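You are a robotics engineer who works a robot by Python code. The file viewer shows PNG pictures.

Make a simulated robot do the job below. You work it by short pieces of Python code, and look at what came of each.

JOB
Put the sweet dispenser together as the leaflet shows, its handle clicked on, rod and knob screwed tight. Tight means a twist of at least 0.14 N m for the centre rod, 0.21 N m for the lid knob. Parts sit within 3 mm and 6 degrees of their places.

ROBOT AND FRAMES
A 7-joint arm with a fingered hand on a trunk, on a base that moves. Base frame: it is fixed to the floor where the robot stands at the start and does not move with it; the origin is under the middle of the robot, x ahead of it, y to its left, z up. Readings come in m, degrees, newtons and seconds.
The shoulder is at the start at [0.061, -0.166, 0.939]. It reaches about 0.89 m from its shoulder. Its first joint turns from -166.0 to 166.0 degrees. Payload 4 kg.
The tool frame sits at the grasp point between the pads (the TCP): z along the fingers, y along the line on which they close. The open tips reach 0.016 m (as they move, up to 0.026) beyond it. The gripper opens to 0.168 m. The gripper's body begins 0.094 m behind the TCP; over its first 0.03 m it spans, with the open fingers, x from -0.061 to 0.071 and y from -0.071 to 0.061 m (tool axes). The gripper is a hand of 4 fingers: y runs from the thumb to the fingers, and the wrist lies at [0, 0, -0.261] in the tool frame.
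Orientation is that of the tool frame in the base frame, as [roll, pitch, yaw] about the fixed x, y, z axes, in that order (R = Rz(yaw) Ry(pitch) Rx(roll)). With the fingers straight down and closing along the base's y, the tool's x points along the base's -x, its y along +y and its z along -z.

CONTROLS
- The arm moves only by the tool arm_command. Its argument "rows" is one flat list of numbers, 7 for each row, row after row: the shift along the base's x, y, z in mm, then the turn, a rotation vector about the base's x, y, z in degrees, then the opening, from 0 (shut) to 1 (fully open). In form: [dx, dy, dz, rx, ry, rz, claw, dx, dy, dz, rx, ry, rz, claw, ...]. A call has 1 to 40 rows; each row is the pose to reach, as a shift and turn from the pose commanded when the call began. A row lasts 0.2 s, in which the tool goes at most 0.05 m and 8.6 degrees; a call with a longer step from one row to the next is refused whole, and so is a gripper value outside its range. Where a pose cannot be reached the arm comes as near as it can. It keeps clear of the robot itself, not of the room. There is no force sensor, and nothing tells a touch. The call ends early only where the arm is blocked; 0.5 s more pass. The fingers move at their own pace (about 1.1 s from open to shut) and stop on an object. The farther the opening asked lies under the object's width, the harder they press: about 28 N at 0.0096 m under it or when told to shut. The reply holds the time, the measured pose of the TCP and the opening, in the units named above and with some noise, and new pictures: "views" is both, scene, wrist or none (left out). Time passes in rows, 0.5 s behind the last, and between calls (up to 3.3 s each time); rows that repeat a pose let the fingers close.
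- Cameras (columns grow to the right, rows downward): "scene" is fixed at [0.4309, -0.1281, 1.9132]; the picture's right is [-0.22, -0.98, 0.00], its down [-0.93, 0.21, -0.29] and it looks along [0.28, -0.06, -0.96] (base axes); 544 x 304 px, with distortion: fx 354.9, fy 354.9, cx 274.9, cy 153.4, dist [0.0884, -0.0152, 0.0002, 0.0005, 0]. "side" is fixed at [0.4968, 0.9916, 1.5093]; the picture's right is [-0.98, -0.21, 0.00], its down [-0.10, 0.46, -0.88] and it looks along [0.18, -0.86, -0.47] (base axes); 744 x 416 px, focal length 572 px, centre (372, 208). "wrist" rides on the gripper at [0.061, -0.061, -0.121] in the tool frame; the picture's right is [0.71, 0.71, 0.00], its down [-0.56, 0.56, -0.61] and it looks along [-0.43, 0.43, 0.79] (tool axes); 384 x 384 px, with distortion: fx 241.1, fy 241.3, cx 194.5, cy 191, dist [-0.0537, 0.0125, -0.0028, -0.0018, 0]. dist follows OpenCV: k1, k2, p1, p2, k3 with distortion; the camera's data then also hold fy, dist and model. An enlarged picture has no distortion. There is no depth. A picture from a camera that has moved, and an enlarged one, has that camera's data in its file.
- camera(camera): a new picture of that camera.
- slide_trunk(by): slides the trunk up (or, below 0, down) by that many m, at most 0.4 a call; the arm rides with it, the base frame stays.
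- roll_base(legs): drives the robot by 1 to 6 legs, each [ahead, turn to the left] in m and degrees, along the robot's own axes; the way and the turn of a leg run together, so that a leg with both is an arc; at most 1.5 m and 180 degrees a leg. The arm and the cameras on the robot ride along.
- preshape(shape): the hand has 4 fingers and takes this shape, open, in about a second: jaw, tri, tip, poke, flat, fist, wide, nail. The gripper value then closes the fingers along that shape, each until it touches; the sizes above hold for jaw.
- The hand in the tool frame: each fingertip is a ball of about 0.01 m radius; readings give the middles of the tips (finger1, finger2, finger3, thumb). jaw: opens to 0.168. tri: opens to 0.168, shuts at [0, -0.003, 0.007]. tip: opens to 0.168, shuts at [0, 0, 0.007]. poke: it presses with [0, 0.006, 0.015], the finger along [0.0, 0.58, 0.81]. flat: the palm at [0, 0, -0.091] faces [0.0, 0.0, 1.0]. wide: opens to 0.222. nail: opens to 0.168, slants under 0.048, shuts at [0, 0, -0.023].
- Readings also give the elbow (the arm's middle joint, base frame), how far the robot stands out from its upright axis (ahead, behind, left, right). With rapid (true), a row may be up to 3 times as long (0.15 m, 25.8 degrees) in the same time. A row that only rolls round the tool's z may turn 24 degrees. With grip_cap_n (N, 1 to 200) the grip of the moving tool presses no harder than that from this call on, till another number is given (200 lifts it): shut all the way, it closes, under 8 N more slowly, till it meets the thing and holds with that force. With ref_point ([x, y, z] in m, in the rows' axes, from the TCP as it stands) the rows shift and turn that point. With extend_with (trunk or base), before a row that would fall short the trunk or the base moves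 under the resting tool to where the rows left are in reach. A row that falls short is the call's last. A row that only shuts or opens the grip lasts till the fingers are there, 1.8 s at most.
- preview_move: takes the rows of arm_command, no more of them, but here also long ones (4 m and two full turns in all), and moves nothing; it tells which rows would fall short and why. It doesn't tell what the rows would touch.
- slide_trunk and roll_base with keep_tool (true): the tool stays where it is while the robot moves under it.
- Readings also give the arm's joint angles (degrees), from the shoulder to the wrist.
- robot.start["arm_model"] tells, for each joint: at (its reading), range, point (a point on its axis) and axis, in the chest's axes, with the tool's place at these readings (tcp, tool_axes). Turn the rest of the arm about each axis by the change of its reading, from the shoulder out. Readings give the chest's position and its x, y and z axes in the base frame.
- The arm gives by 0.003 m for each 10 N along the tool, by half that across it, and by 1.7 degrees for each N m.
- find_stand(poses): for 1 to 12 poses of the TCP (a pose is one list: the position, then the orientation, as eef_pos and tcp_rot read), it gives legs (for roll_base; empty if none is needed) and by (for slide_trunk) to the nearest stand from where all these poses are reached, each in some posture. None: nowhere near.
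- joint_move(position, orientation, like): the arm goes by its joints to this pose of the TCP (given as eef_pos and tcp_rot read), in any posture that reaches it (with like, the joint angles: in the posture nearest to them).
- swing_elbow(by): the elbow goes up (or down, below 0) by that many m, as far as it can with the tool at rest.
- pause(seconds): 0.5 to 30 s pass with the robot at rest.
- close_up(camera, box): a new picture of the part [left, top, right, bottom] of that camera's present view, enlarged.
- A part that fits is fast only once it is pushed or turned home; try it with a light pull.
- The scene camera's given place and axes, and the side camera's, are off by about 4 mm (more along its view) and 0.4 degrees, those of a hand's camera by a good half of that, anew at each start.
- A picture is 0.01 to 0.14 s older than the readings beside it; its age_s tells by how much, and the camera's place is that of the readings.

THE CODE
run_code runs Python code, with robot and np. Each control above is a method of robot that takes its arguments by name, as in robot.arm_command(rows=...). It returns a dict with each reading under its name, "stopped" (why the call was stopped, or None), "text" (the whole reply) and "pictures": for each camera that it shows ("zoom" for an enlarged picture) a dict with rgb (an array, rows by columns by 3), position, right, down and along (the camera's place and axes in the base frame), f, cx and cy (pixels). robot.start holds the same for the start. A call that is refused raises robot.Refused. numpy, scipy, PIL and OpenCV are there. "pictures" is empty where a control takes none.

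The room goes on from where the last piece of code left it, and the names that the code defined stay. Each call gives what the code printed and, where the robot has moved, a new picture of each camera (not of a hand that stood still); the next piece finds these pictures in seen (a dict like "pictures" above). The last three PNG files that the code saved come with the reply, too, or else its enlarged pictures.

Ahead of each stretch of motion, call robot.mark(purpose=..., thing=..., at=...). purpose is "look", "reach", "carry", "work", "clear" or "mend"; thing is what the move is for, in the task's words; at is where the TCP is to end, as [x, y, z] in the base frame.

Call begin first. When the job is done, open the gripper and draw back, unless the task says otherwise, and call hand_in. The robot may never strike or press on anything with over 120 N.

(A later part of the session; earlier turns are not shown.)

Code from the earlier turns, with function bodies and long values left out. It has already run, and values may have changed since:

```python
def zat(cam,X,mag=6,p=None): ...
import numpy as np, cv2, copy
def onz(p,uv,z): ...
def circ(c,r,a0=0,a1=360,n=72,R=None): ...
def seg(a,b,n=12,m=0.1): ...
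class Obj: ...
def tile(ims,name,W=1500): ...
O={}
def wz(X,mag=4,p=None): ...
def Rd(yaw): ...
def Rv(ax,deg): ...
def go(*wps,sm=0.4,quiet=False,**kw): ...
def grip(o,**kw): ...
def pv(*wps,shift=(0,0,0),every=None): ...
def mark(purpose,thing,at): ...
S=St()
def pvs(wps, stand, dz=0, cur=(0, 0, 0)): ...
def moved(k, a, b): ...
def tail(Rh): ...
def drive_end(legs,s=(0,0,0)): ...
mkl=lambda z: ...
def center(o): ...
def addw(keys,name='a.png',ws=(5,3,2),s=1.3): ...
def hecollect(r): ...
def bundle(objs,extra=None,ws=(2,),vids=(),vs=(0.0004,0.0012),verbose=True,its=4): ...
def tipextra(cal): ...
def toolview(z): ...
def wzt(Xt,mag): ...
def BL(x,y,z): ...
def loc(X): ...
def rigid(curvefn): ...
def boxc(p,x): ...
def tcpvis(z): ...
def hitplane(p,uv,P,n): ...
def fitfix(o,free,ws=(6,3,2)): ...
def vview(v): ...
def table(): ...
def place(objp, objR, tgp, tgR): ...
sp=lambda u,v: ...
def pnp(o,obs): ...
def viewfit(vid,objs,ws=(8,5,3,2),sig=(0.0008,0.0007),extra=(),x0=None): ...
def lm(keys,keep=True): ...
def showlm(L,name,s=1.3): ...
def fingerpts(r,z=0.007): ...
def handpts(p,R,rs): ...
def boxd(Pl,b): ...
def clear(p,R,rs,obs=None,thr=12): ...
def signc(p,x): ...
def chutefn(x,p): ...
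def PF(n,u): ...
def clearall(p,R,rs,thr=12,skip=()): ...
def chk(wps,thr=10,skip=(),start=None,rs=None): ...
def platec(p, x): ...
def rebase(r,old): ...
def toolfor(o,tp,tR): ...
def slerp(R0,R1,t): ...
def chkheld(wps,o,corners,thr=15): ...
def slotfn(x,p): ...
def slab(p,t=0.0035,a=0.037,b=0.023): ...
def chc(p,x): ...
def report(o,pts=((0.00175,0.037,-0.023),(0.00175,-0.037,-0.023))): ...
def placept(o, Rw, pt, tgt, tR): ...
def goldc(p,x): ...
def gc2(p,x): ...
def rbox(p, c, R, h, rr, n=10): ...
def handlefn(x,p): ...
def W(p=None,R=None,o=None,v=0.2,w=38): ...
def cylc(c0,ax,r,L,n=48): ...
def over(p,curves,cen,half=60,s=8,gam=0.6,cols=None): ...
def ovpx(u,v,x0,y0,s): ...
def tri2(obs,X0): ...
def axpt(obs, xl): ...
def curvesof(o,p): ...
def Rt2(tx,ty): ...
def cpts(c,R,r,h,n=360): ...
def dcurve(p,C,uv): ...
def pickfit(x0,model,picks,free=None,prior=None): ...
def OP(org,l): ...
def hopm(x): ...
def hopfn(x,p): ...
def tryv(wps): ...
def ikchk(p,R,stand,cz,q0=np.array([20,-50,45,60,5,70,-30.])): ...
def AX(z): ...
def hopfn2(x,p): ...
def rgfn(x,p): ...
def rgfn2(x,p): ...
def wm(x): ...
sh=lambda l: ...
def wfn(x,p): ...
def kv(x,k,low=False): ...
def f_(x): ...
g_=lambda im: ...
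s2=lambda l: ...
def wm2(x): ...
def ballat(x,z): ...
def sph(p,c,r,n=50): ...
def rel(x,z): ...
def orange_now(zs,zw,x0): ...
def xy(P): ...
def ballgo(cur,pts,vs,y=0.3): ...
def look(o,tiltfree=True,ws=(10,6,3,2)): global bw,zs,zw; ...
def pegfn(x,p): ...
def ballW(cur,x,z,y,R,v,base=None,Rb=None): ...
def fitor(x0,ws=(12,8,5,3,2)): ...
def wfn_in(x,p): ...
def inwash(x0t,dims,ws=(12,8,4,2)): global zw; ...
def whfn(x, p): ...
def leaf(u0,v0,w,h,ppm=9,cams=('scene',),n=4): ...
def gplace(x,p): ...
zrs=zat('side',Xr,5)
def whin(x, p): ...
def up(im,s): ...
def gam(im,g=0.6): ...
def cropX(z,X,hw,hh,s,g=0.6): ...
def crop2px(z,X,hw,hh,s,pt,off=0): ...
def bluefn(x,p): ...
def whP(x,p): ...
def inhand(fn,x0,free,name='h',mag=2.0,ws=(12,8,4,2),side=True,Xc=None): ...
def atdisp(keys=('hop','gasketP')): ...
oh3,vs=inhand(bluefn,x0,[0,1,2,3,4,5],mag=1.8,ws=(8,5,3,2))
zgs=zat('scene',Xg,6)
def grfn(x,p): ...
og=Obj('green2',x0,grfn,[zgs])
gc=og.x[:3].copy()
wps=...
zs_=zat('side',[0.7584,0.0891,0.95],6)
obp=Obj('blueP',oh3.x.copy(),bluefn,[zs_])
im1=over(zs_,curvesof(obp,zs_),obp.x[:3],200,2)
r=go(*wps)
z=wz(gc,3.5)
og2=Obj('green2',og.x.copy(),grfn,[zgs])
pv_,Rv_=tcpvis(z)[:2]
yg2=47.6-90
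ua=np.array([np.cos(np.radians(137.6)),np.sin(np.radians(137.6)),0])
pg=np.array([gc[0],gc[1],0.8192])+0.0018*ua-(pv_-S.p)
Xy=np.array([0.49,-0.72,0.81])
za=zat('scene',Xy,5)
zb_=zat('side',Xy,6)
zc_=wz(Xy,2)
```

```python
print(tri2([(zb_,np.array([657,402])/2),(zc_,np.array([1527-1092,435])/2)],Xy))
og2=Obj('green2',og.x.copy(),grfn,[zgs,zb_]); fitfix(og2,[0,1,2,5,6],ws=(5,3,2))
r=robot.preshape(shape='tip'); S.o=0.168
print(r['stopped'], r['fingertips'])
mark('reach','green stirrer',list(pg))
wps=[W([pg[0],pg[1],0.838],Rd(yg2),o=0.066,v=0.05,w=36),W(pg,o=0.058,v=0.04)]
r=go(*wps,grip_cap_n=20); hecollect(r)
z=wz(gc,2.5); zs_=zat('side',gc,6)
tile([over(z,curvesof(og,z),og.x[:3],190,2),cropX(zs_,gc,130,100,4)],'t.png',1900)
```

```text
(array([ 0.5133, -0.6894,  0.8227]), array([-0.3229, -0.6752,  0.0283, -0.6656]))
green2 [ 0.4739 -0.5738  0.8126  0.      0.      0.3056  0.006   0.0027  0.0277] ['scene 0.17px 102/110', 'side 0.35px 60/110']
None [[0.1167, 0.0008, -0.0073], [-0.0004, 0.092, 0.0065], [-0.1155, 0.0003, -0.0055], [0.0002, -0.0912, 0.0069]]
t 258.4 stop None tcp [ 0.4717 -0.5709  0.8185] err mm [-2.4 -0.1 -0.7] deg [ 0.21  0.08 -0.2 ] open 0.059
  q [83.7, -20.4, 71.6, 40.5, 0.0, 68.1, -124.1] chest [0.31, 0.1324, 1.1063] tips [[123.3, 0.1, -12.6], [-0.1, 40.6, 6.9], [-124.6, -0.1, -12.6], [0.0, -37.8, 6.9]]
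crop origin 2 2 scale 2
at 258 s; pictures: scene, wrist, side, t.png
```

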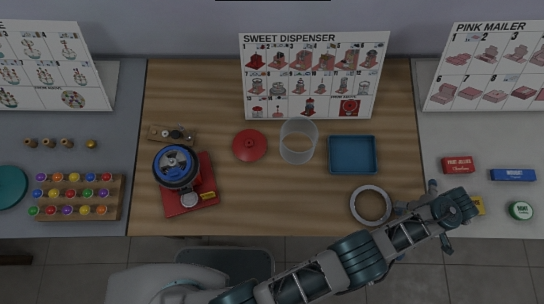

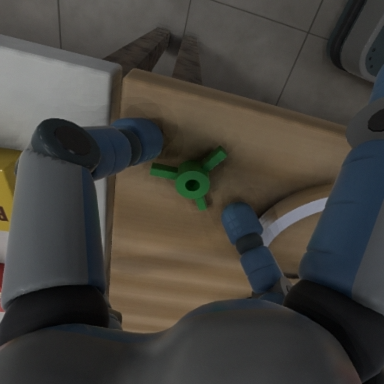

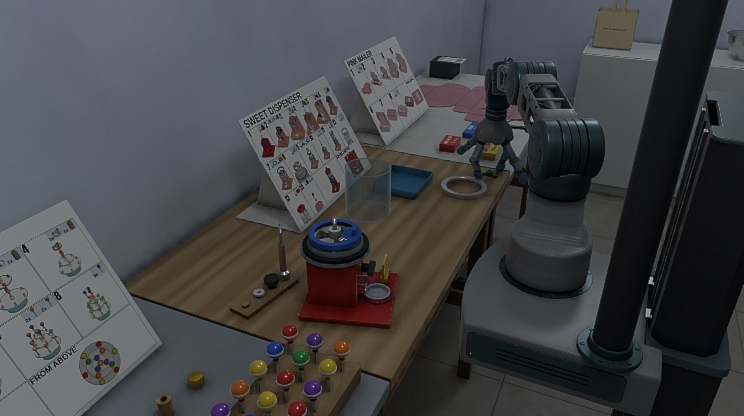

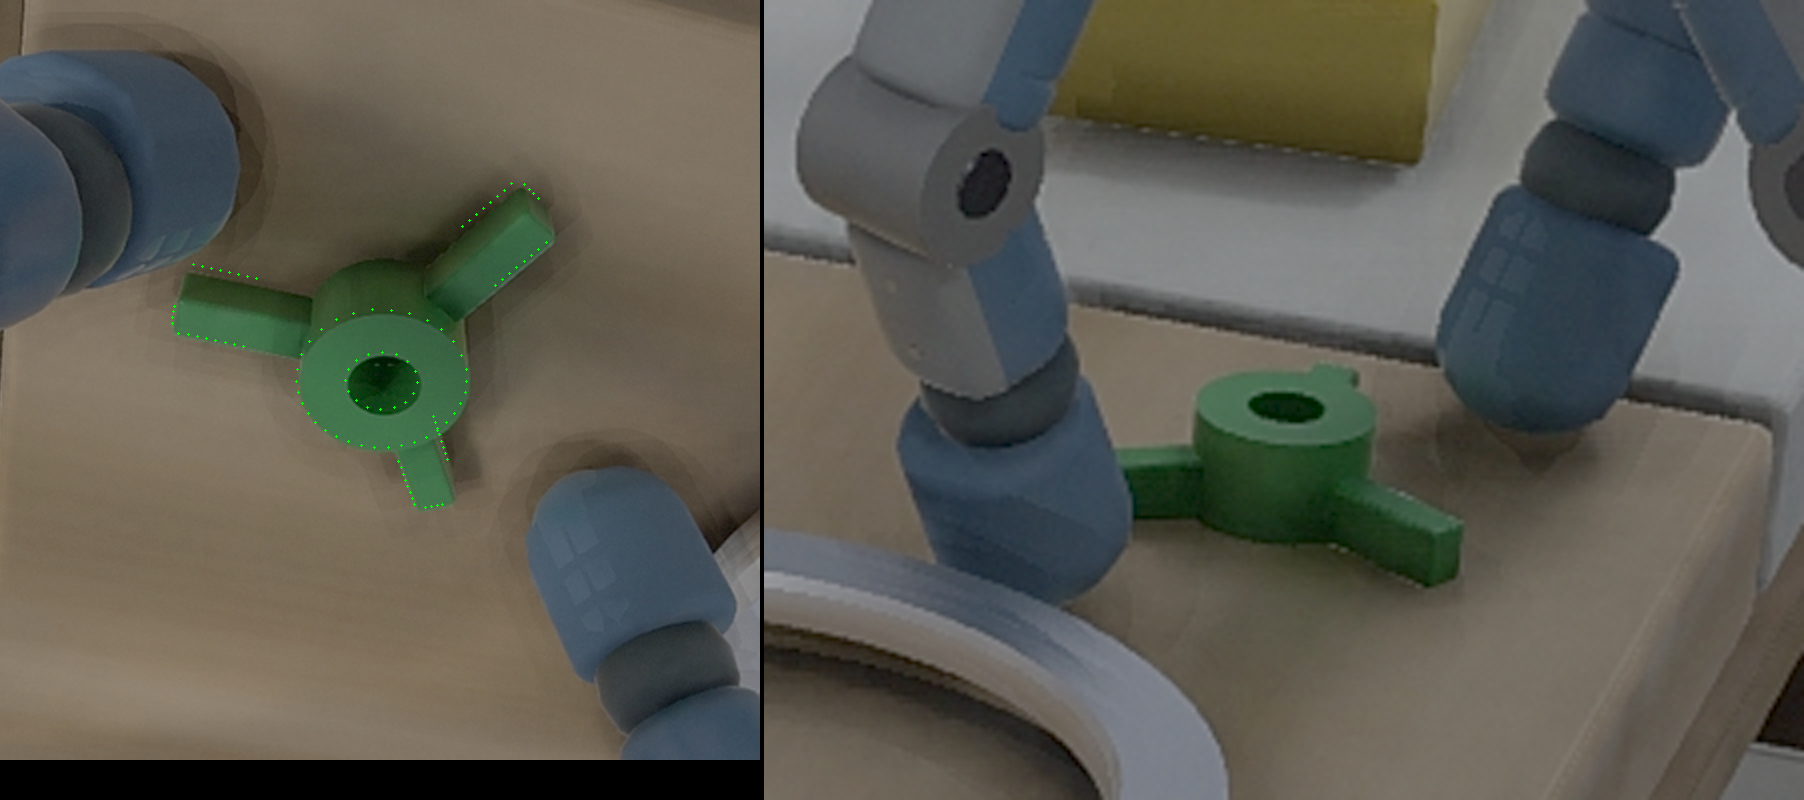

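```python
def grfn2(x,p):
    c=np.array(x[:3]); R=Rt2(x[3],x[4]); a=x[5]; ez=R[:,2]; dz,hw,ra=x[6],x[7],x[8]; hb=x[9]
    dv=R.T@(np.array(p['position'])-c); az=np.degrees(np.arctan2(dv[1],dv[0]))
    L=[circ(c,0.011,az+90,az+270,20,R=R),circ(c,0.011,az-80,az+80,14,R=R),circ(c,0.0046,n=16,R=R)]
    for k in range(3):
        b=a+k*2*np.pi/3; u=R@np.array([np.cos(b),np.sin(b),0]); n=np.cross(ez,u); t=c-ez*dz
        for s in (-1,1):
            facing=(np.array(p['position'])-(t+u*0.02+s*n*hw))@(s*n)>0
            off=-ez*(hb-dz) if facing else 0*ez
            L.append(seg(t+u*0.018+s*n*hw+off,t+u*ra+s*n*hw+off,n=8))
        facing=(np.array(p['position'])-(t+u*ra))@u>0
        off=-ez*(hb-dz) if facing else 0*ez
        L.append(seg(t+u*ra-n*hw+off,t+u*ra+n*hw+off,n=4,m=0.25))
    return L
og3=Obj('green3',np.r_[og2.x,0.0125],grfn2,[z])
fitfix(og3,[0,1,2,5,6,7,8,9],ws=(6,4,2))
pv_,Rv_=tcpvis(z)[:2]
print('tool',Rv_.T@(og3.x[:3]-pv_)*1000, np.degrees(og3.x[5]))
tile([over(z,curvesof(og3,z),og3.x[:3],130,3)],'t.png',1900)
```

```text
green3 [ 0.4743 -0.5732  0.8134  0.      0.      0.3095  0.0062  0.0029  0.0279  0.0127] ['wrist 0.16px 98/110']
tool [-1.7679 -0.1512  5.697 ] 17.73541440546735
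crop origin 63 64 scale 3
at 258 s; pictures: t.png
```

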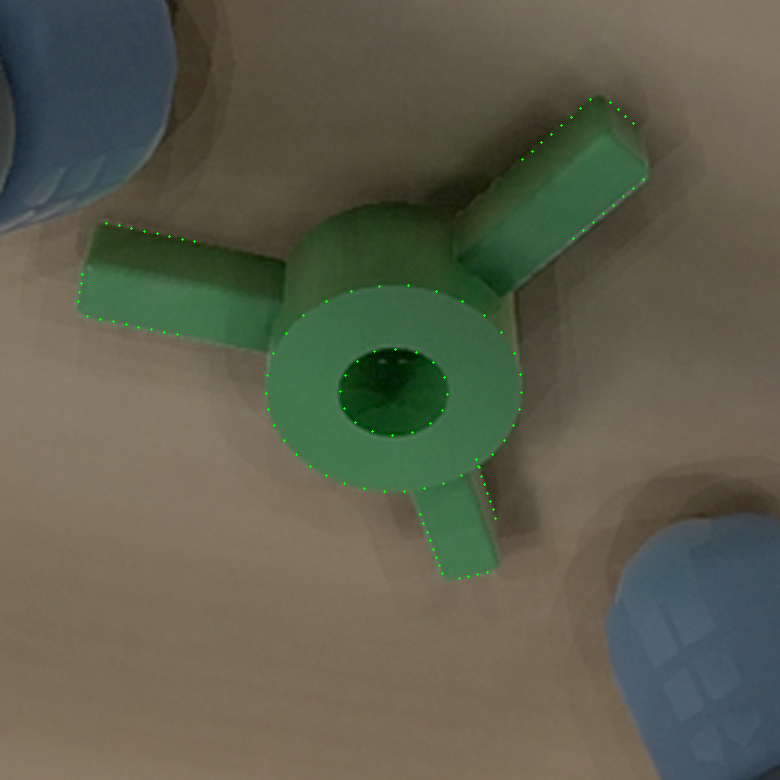

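```python
r=go(W(S.p+[0,0,0.0004],o=0.036,v=0.001),grip_cap_n=8) if False else None
r=grip(0.014,grip_cap_n=6); hecollect(r)
z=wz(gc,2.5); zs_=zat('side',gc,6)
og4=Obj('green4',og3.x.copy(),grfn2,[z]); fitfix(og4,[0,1,2,3,4,5],ws=(12,8,4,2))
pv_,Rv_=tcpvis(z)[:2]
print('tool',Rv_.T@(og4.x[:3]-pv_)*1000, np.degrees(og4.x[3:6]))
tile([over(z,curvesof(og4,z),og3.x[:3],130,3),cropX(zs_,gc,130,100,4)],'t.png',1900)
```

```text
t 259.9 stop None tcp [ 0.4716 -0.571   0.8186] err mm [-2.5 -0.2 -0.6] deg [ 0.21  0.08 -0.2 ] open 0.0187
  q [83.7, -20.4, 71.6, 40.5, 0.0, 68.1, -124.1] chest [0.31, 0.1324, 1.1063] tips [[114.3, 0.0, -5.7], [-0.1, 17.9, 5.6], [-114.5, -0.6, -5.0], [0.2, -17.7, 5.6]]
green4 [ 0.4736 -0.5729  0.8168  0.0036  0.0405  0.285   0.0062  0.0029  0.0279  0.0127] ['wrist 0.28px 63/110']
tool [-1.1327 -0.3396  2.3025] [ 0.2064  2.3225 16.3305]
crop origin 63 64 scale 3
at 260 s; pictures: scene, wrist, side, t.png
```

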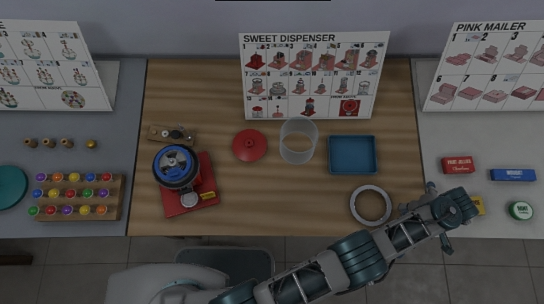

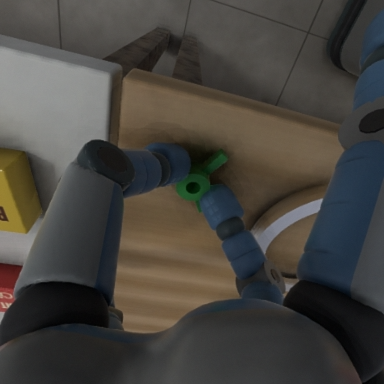

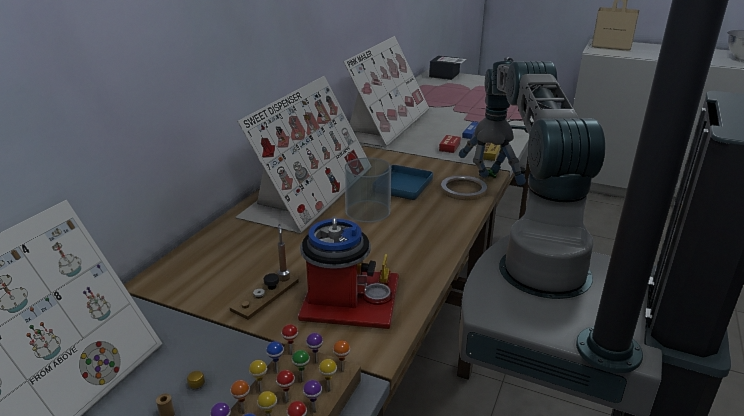

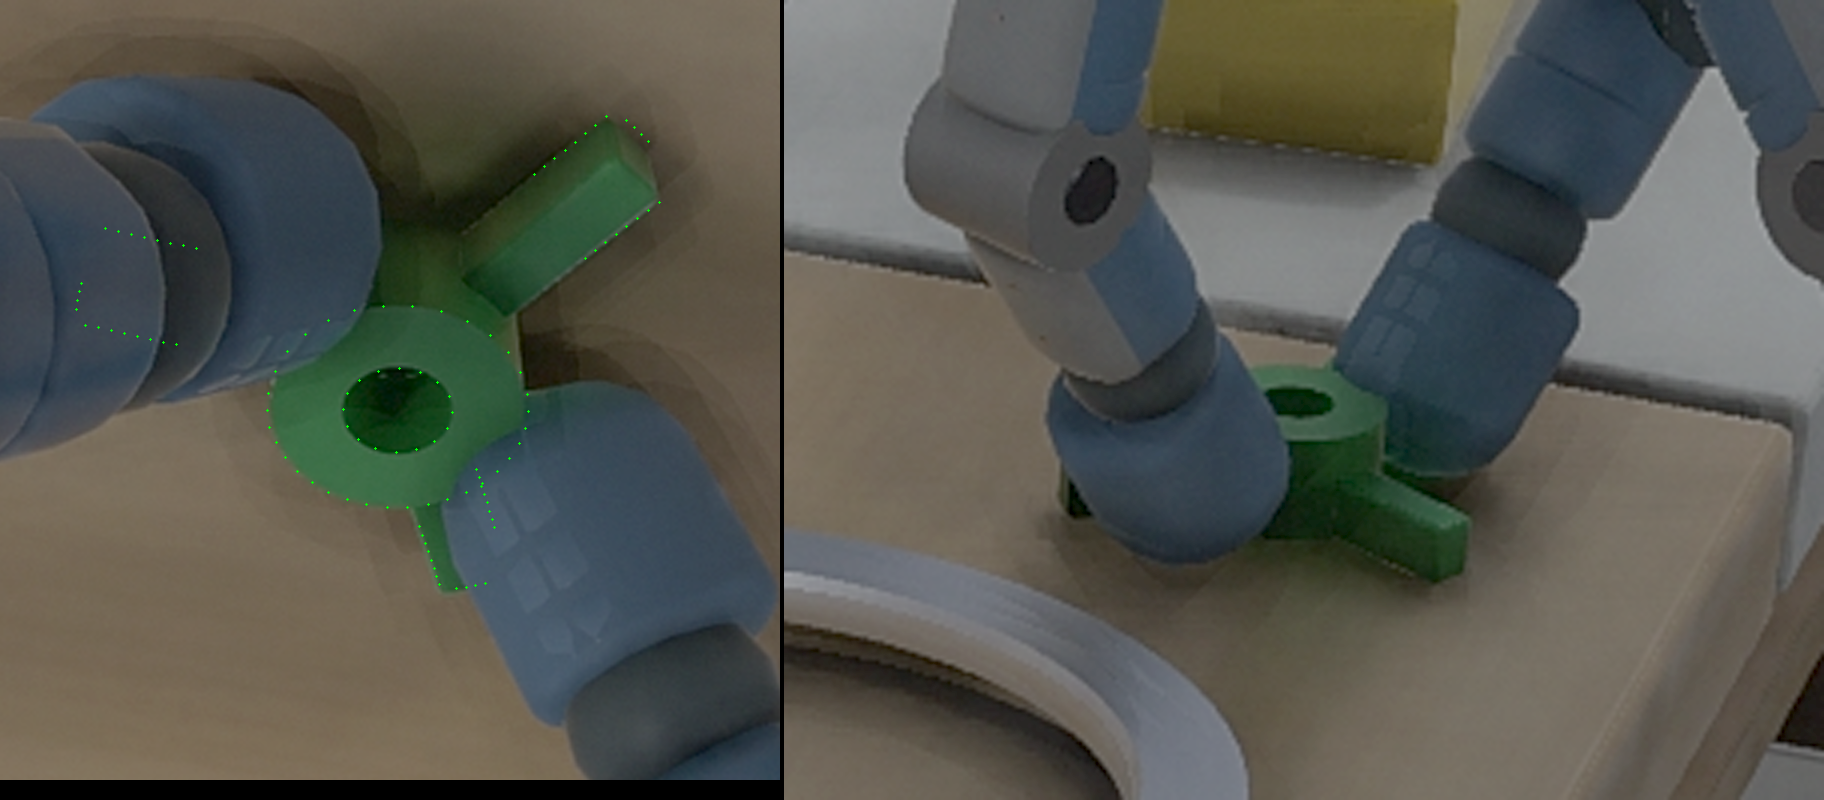

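```python
mark('carry','green stirrer',[0.7584,0.0891,0.980])
r=go(W(S.p+[0,0,0.006],v=0.02),W(S.p+[0,0,0.04],v=0.08)); hecollect(r)
Xh=S.p+[0,0,-0.006]
z=wz(Xh,3.5); zs_=zat('side',Xh,6)
tile([gam(up(z['rgb'],2)),cropX(zs_,Xh,130,100,4)],'t.png',1900)
```

```text
t 261.6 stop None tcp [ 0.4722 -0.5714  0.8578] err mm [-1.9 -0.6 -1.4] deg [ 0.21  0.08 -0.2 ] open 0.0172
  q [84.6, -21.5, 67.7, 39.8, 0.0, 72.7, -123.9] chest [0.3105, 0.1322, 1.1048] tips [[110.2, -0.6, -2.0], [0.2, 19.5, 6.1], [-110.5, 0.1, -1.8], [-0.3, -16.7, 7.3]]
at 262 s; pictures: scene, wrist, side, t.png
```

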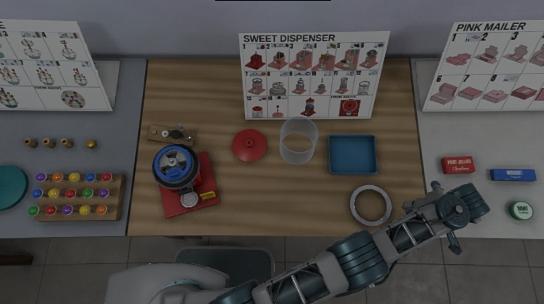

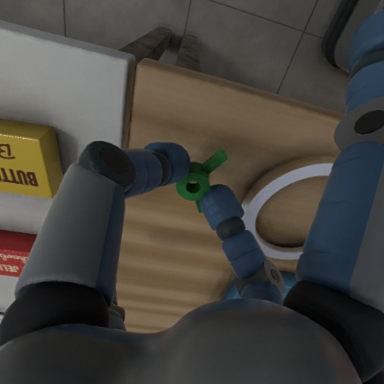

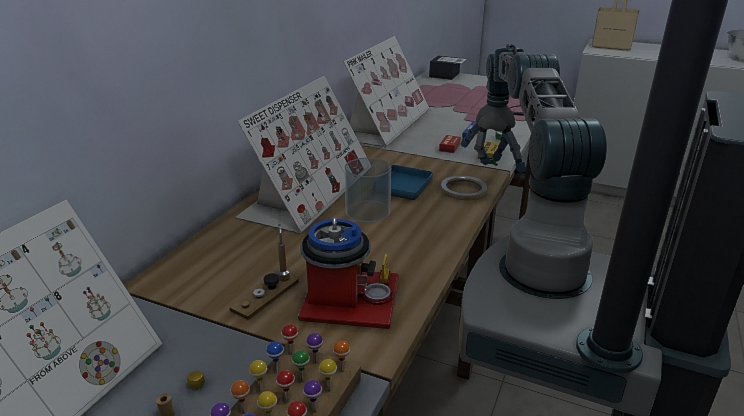

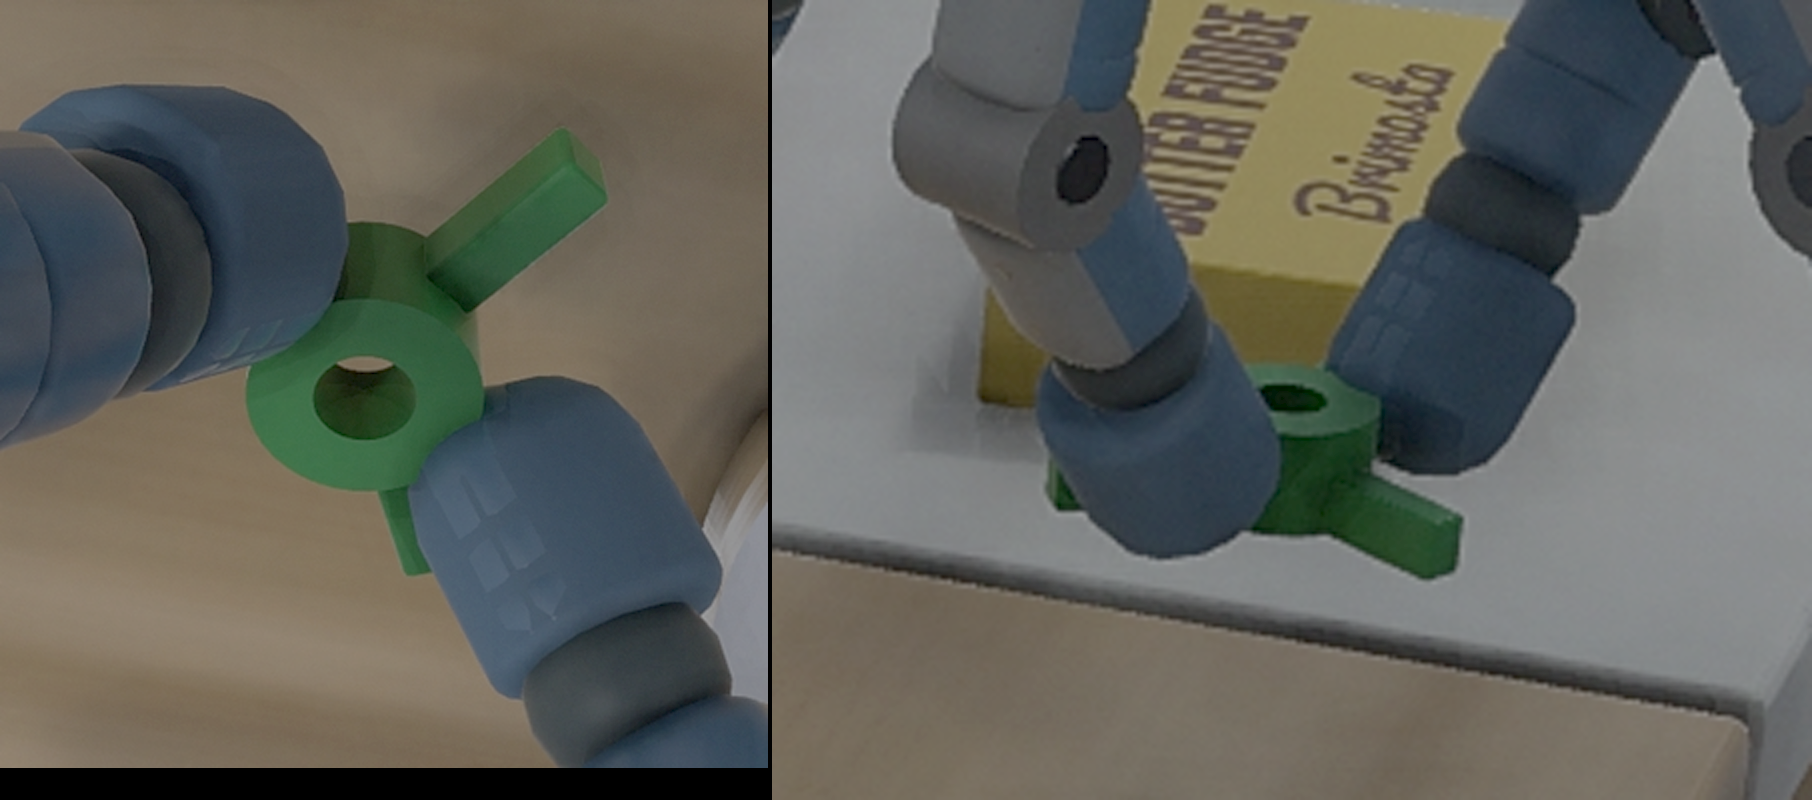

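```python
def grin(x,p):
    # x: top centre, tilts, azimuth of the free arm
    c=np.array(x[:3]); R=Rt2(x[3],x[4]); a=x[5]; ad=np.degrees(a); ez=R[:,2]; dz,hw,ra,hb=0.0061,0.0029,0.0279,0.0127; H=0.014
    dv=R.T@(np.array(p['position'])-c); az=np.degrees(np.arctan2(dv[1],dv[0]))
    cam=np.array(p['position'])
    if p.get('cam')=='wrist':
        L=[circ(c,0.011,ad-52,ad+50,16,R=R),circ(c,0.011,ad+125,ad+235,18,R=R),circ(c,0.0046,n=24,R=R),circ(c-ez*H,0.011,az-25,az+8,6,R=R),circ(c-ez*H,0.0046,az+150,az+210,6,R=R)]
        arms=[(0,(-1,1),True),(-120,(-1,),False)]
    else:
        L=[circ(c,0.0046,az+20,az+200,10,R=R)]
        arms=[(0,(-1,1),True)]
    for k,ss,end in arms:
        b=a+np.radians(k); u=R@np.array([np.cos(b),np.sin(b),0]); n=np.cross(ez,u); t=c-ez*dz
        for s in ss:
            facing=(cam-(t+u*0.02+s*n*hw))@(s*n)>0
            off=-ez*(hb-dz) if facing else 0*ez
            L.append(seg(t+u*0.016+s*n*hw+off,t+u*ra+s*n*hw+off,n=10))
        if end:
            facing=(cam-(t+u*ra))@u>0
            off=-ez*(hb-dz) if facing else 0*ez
            L.append(seg(t+u*ra-n*hw+off,t+u*ra+n*hw+off,n=4,m=0.25))
    return L
pv_,Rv_=tcpvis(z)[:2]
x0=np.r_[pv_+Rv_@np.array([-0.003,0.0005,0.0057]),0,0,np.radians(137.6)]
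og5=Obj('green5',x0,grin,[z]); fitfix(og5,[0,1,5],ws=(12,8,4)); fitfix(og5,[0,1,2,3,4,5],ws=(4,3,2))
xtg=Rv_.T@(og5.x[:3]-pv_)
print('tool',xtg*1000, np.degrees(og5.x[3:6]))
tile([over(z,curvesof(og5,z),og5.x[:3],160,3),over(zs_,curvesof(og5,zs_),og5.x[:3],80,6)],'t.png',1950)
```

```text
green5 [ 0.476  -0.5727  0.8528  0.      0.      2.3812] ['wrist 0.39px 78/104']
green5 [ 0.4764 -0.5727  0.8521  0.0173 -0.0284  2.3871] ['wrist 0.30px 85/104']
tool [-3.0049  1.4675  6.3211] [  0.989   -1.6258 136.7736]
crop origin 21 39 scale 3
crop origin 288 124 scale 6
at 262 s; pictures: t.png
```

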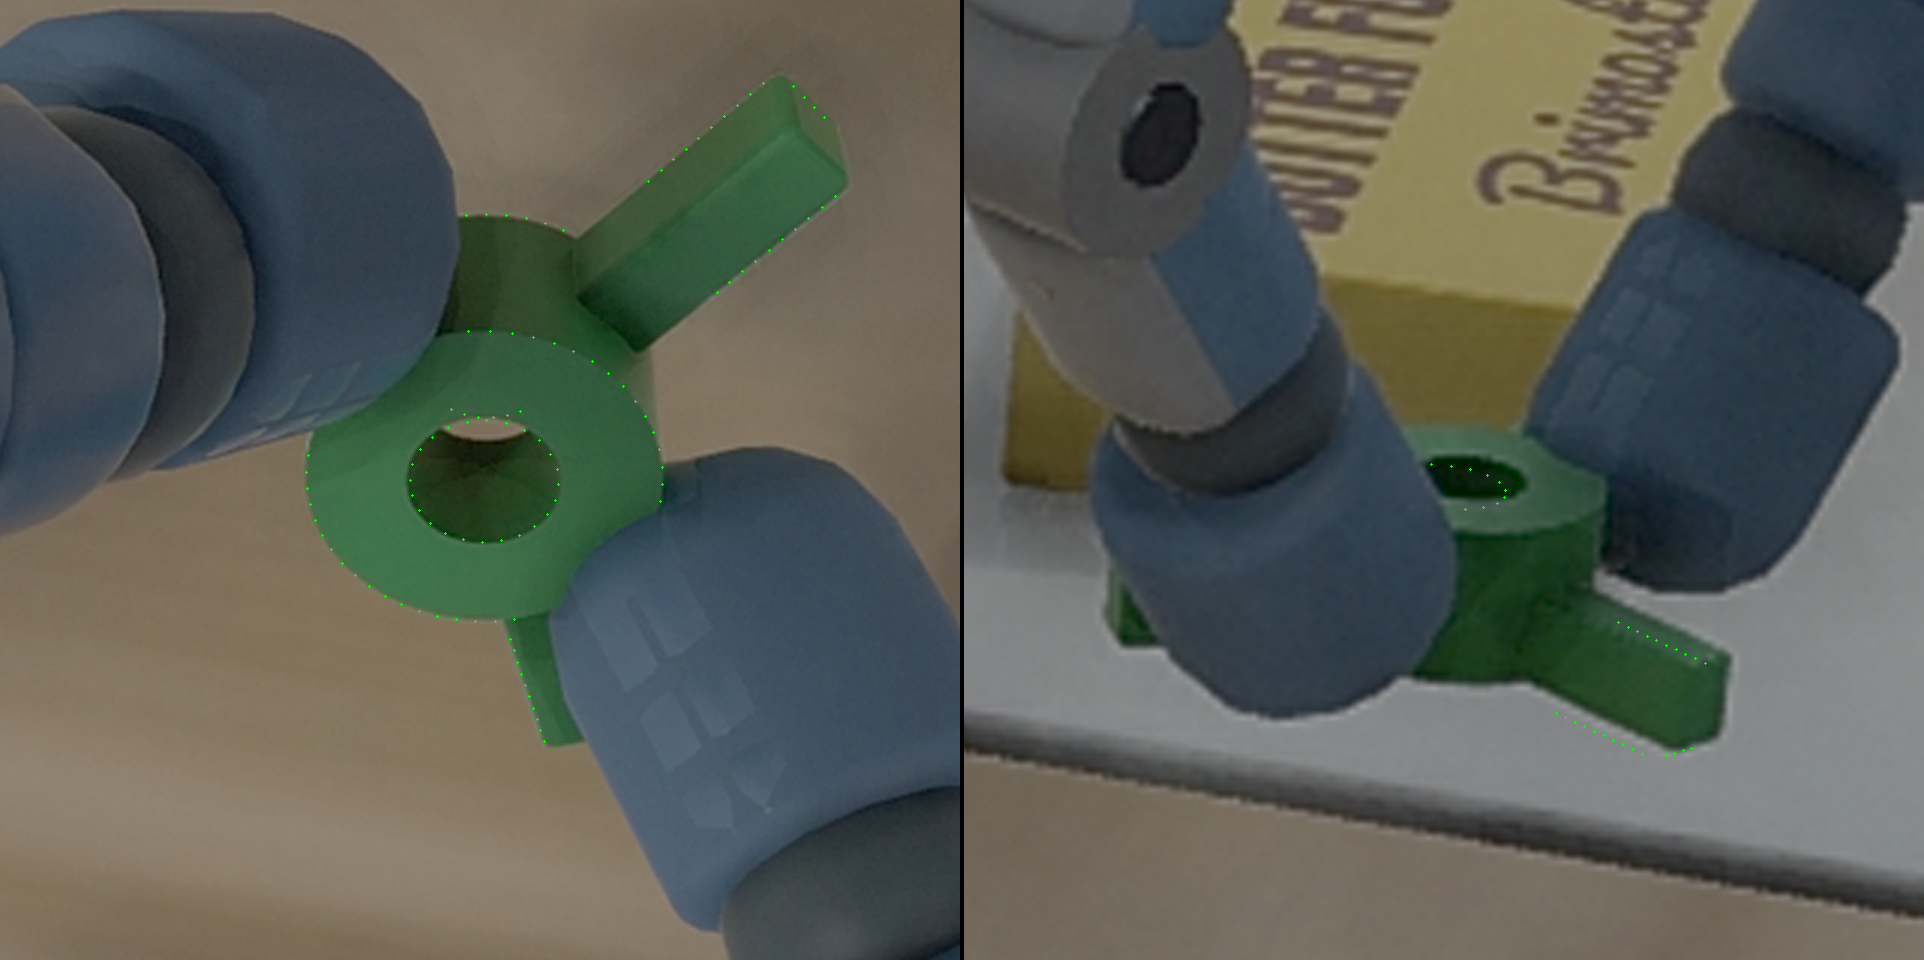

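```python
Rg=Rd(yg2+154.3-136.8)
top=np.array([*AX(0.9857)[:2],0.9857+0.005+0.014])
ptg=top-Rg@xtg+np.array([0.0005,0,0.0008])
print(ptg)
wps=[W([0.50,-0.51,0.95],v=0.2),W([0.70,-0.05,1.04],Rg,v=0.24),W([ptg[0],ptg[1],1.035],v=0.16),W(ptg,v=0.06)]
print(pv(*wps)); chk(wps,thr=15,rs=[0.11,0.018,0.11,0.018])
r=go(*wps); hecollect(r)
L=atdisp(('blueP','gasketP'))
zw=wz(top,3.5); zs_=zat('side',top-[0,0,0.015],6)
pv_,Rv_=tcpvis(zw)[:2]
x0=np.r_[pv_+Rv_@xtg,0,0,np.radians(154.3)]
og6=Obj('green6',x0,grin,[zw]); fitfix(og6,[0,1,5],ws=(12,8,4)); fitfix(og6,[0,1,2,3,4,5],ws=(4,3,2))
print('tool',Rv_.T@(og6.x[:3]-pv_)*1000, np.degrees(og6.x[3:6]),'off',(og6.x[:3]-top)*1000)
tile([over(zw,curvesof(og6,zw),og6.x[:3],160,3),over(zs_,curvesof(og6,zs_),og6.x[:3]-[0,0,0.01],120,4)],'t.png',1950)
```

```text
[0.7555 0.089  1.0118]
every row is in reach
clearance {'f2-post': (12.8, 23), 'f2-wheelpost': (13.6, 23), 'th-post': (13.9, 23)} rows 23
t 266.7 stop None tcp [0.7525 0.0879 1.0118] err mm [-3.  -1.1 -0. ] deg [-0.08 -0.18 -0.1 ] open 0.0165
  q [67.3, -101.5, 14.9, 97.4, 0.5, 67.4, -44.6] chest [0.3109, 0.1322, 1.1041] tips [[111.1, 1.0, -2.3], [0.1, 18.0, 6.0], [-111.6, 0.2, -1.9], [-0.3, -16.7, 7.3]]
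view 126 [ 0.44  0.6  -0.02] [-0.005  0.004 -0.001] inl 178 / 236 vis-cmd [-0.97 -0.39 -0.05] [-0.04 -0.22 -0.03]
green6 [0.7585 0.0885 1.0055 0.     0.     2.6697] ['wrist 0.31px 71/104']
green6 [ 0.758   0.0882  1.006   0.0342 -0.0217  2.674 ] ['wrist 0.22px 79/104']
tool [-3.2537  1.0619  5.8309] [  1.9589  -1.2426 153.2076] off [-0.3922 -0.8722  1.254 ]
crop origin 28 34 scale 3
crop origin 253 63 scale 4
at 267 s; pictures: scene, wrist, side, t.png
```

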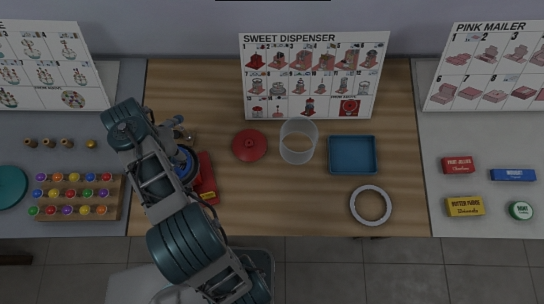

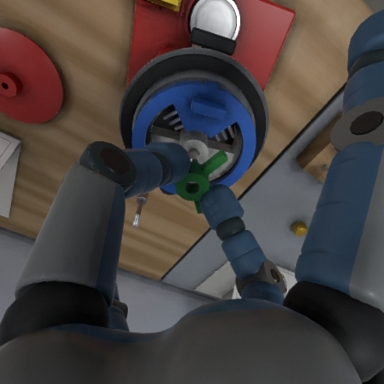

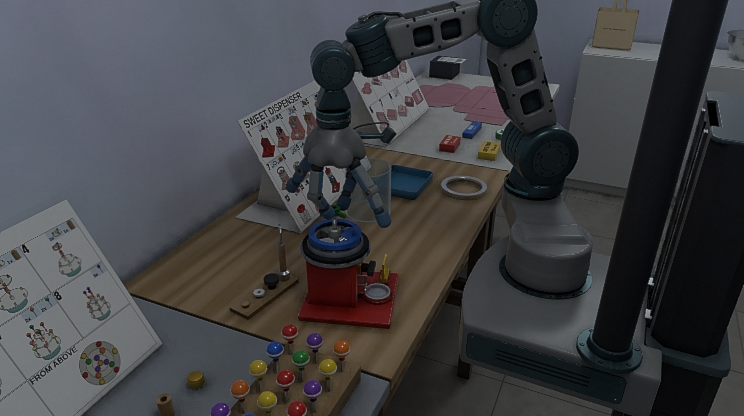

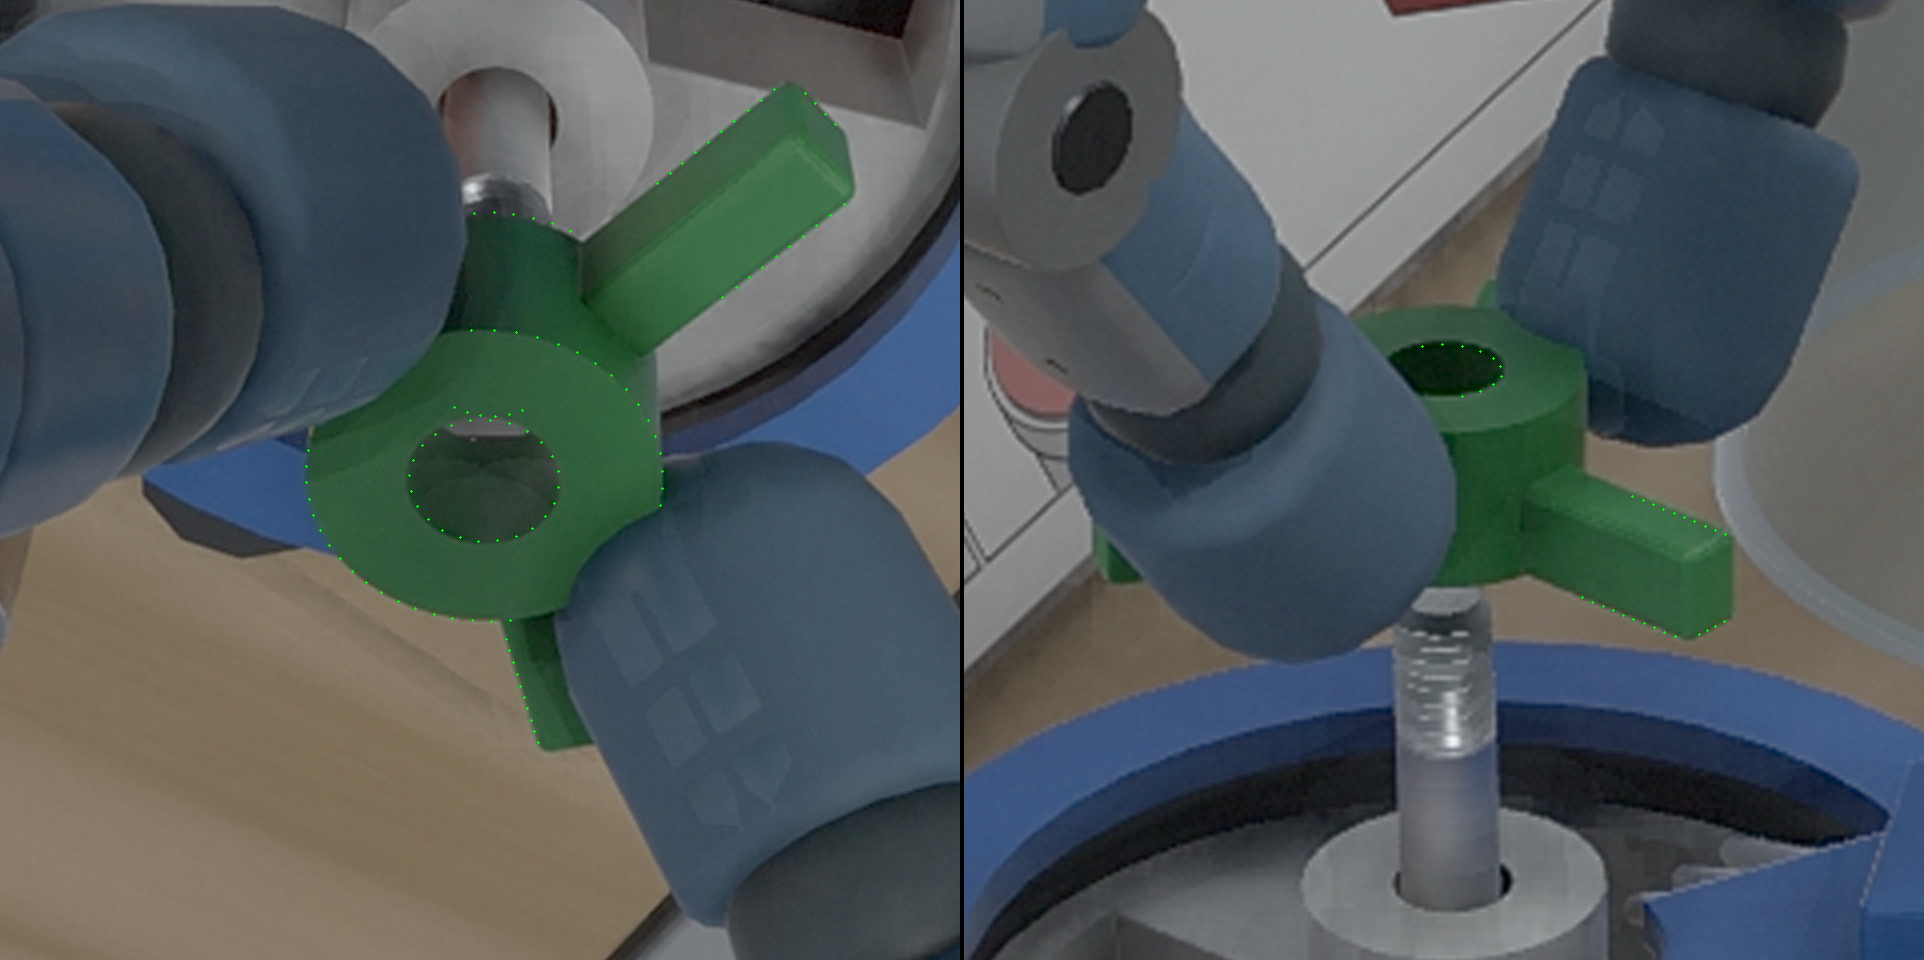

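```python
p0=S.p.copy()
Rg2=Rv([0,0,1],1.0)@S.R
pa=p0+np.array([0.0002,0.0006,-0.003])
pb=pa+np.array([0,0,-0.0280])
r=go(W(pa,Rg2,v=0.02),W(pa+[0,0,-0.012],v=0.025),W(pb,v=0.03)); hecollect(r)
L=atdisp(('blueP','gasketP'))
top2=top-[0,0,0.03]
zw=wz(top2,3.5); zs_=zat('side',top2,6)
pv_,Rv_=tcpvis(zw)[:2]
x0=np.r_[pv_+Rv_@xtg,0,0,np.radians(154.3)]
og7=Obj('green7',x0,grin,[zw]); fitfix(og7,[0,1,5],ws=(12,8,4)); fitfix(og7,[0,1,2,3,4,5],ws=(4,3,2))
print('tool',Rv_.T@(og7.x[:3]-pv_)*1000, np.degrees(og7.x[3:6]))
tile([over(zw,curvesof(og7,zw),og7.x[:3],160,3),over(zs_,curvesof(og7,zs_),og7.x[:3]-[0,0,0.005],120,4)],'t.png',1950)
```

```text
t 268.6 stop None tcp [0.7532 0.0911 0.9803] err mm [-2.5  1.5 -0.5] deg [ 0.01 -0.22 -0.3 ] open 0.0165
  q [67.7, -102.0, 17.4, 100.5, 0.4, 61.9, -45.2] chest [0.311, 0.1322, 1.1041] tips [[110.7, -0.3, -3.4], [0.1, 18.0, 6.0], [-110.0, 0.1, -3.6], [-0.3, -16.7, 7.3]]
view 127 [-1.47  0.32 -0.37] [-0.001 -0.011 -0.003] inl 176 / 236 vis-cmd [-0.92  0.35 -0.75] [-0.05 -0.36 -0.26]
green7 [0.7588 0.0899 0.9738 0.     0.     2.6867] ['wrist 0.59px 61/104']
green7 [ 0.7587  0.0898  0.9738  0.0052 -0.036   2.6801] ['wrist 0.32px 73/104']
tool [-3.5249  1.478   6.2795] [  0.2991  -2.0609 153.5601]
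crop origin 36 32 scale 3
crop origin 250 99 scale 4
at 269 s; pictures: scene, wrist, side, t.png
```

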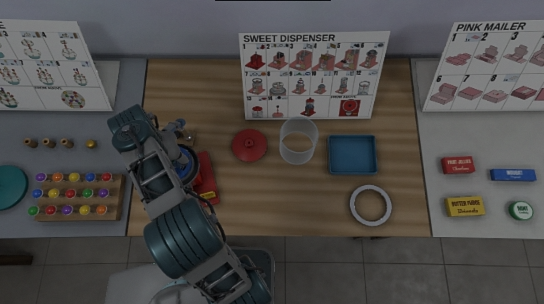

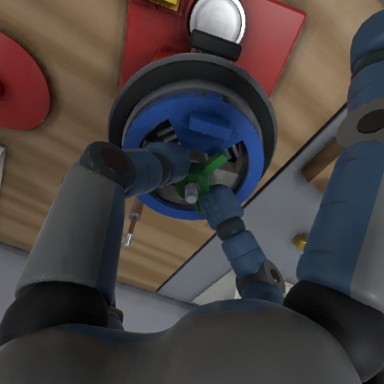

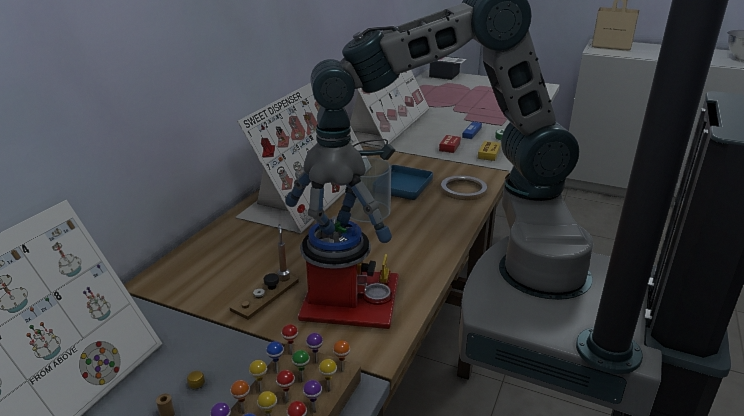

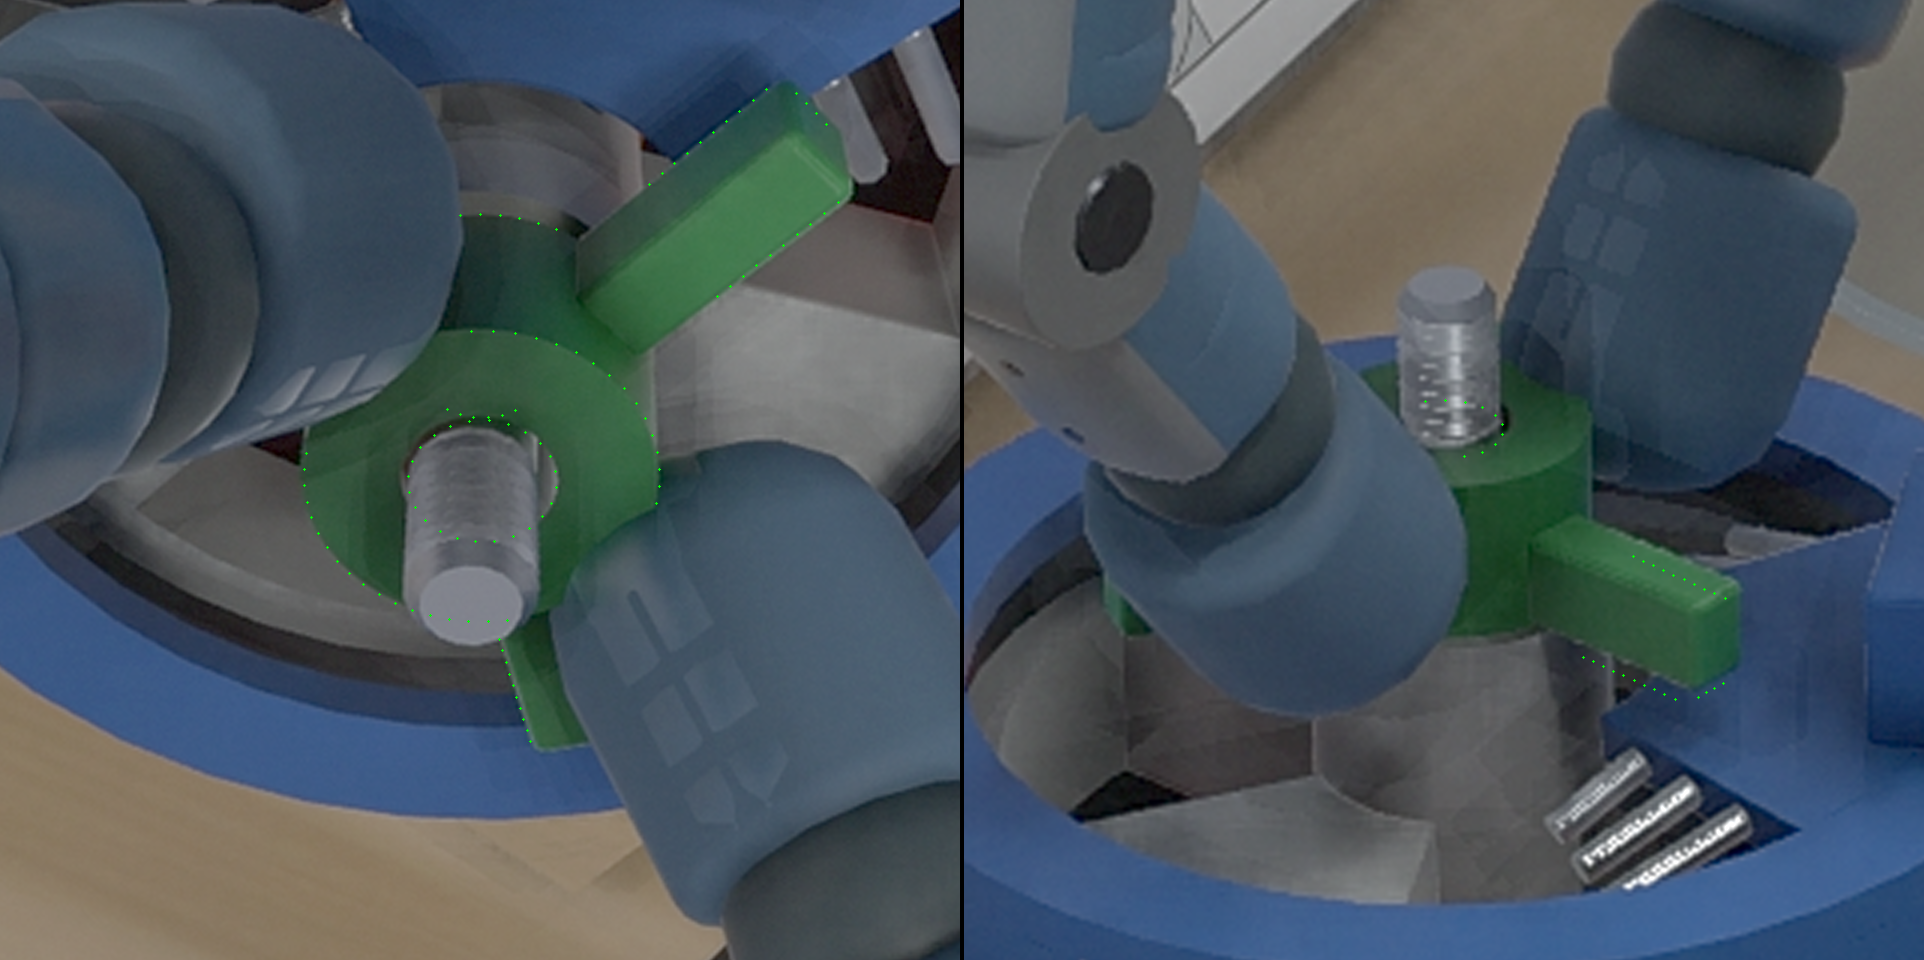

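```python
Xr=np.array([0.8809,0.0606,0.875])
zr1=zat('side',Xr,6); zr2=wz(Xr,4); zr3=zat('scene',Xr,6)
tile([cropX(zr1,Xr,110,205,3),gam(up(zr2['rgb'],3))],'t.png',1900)
tile([cropX(zrs,Xr,150,150,4),cropX(zr3,Xr,150,150,4)],'t2.png',1900)
```

```text
at 269 s; pictures: t.png
```

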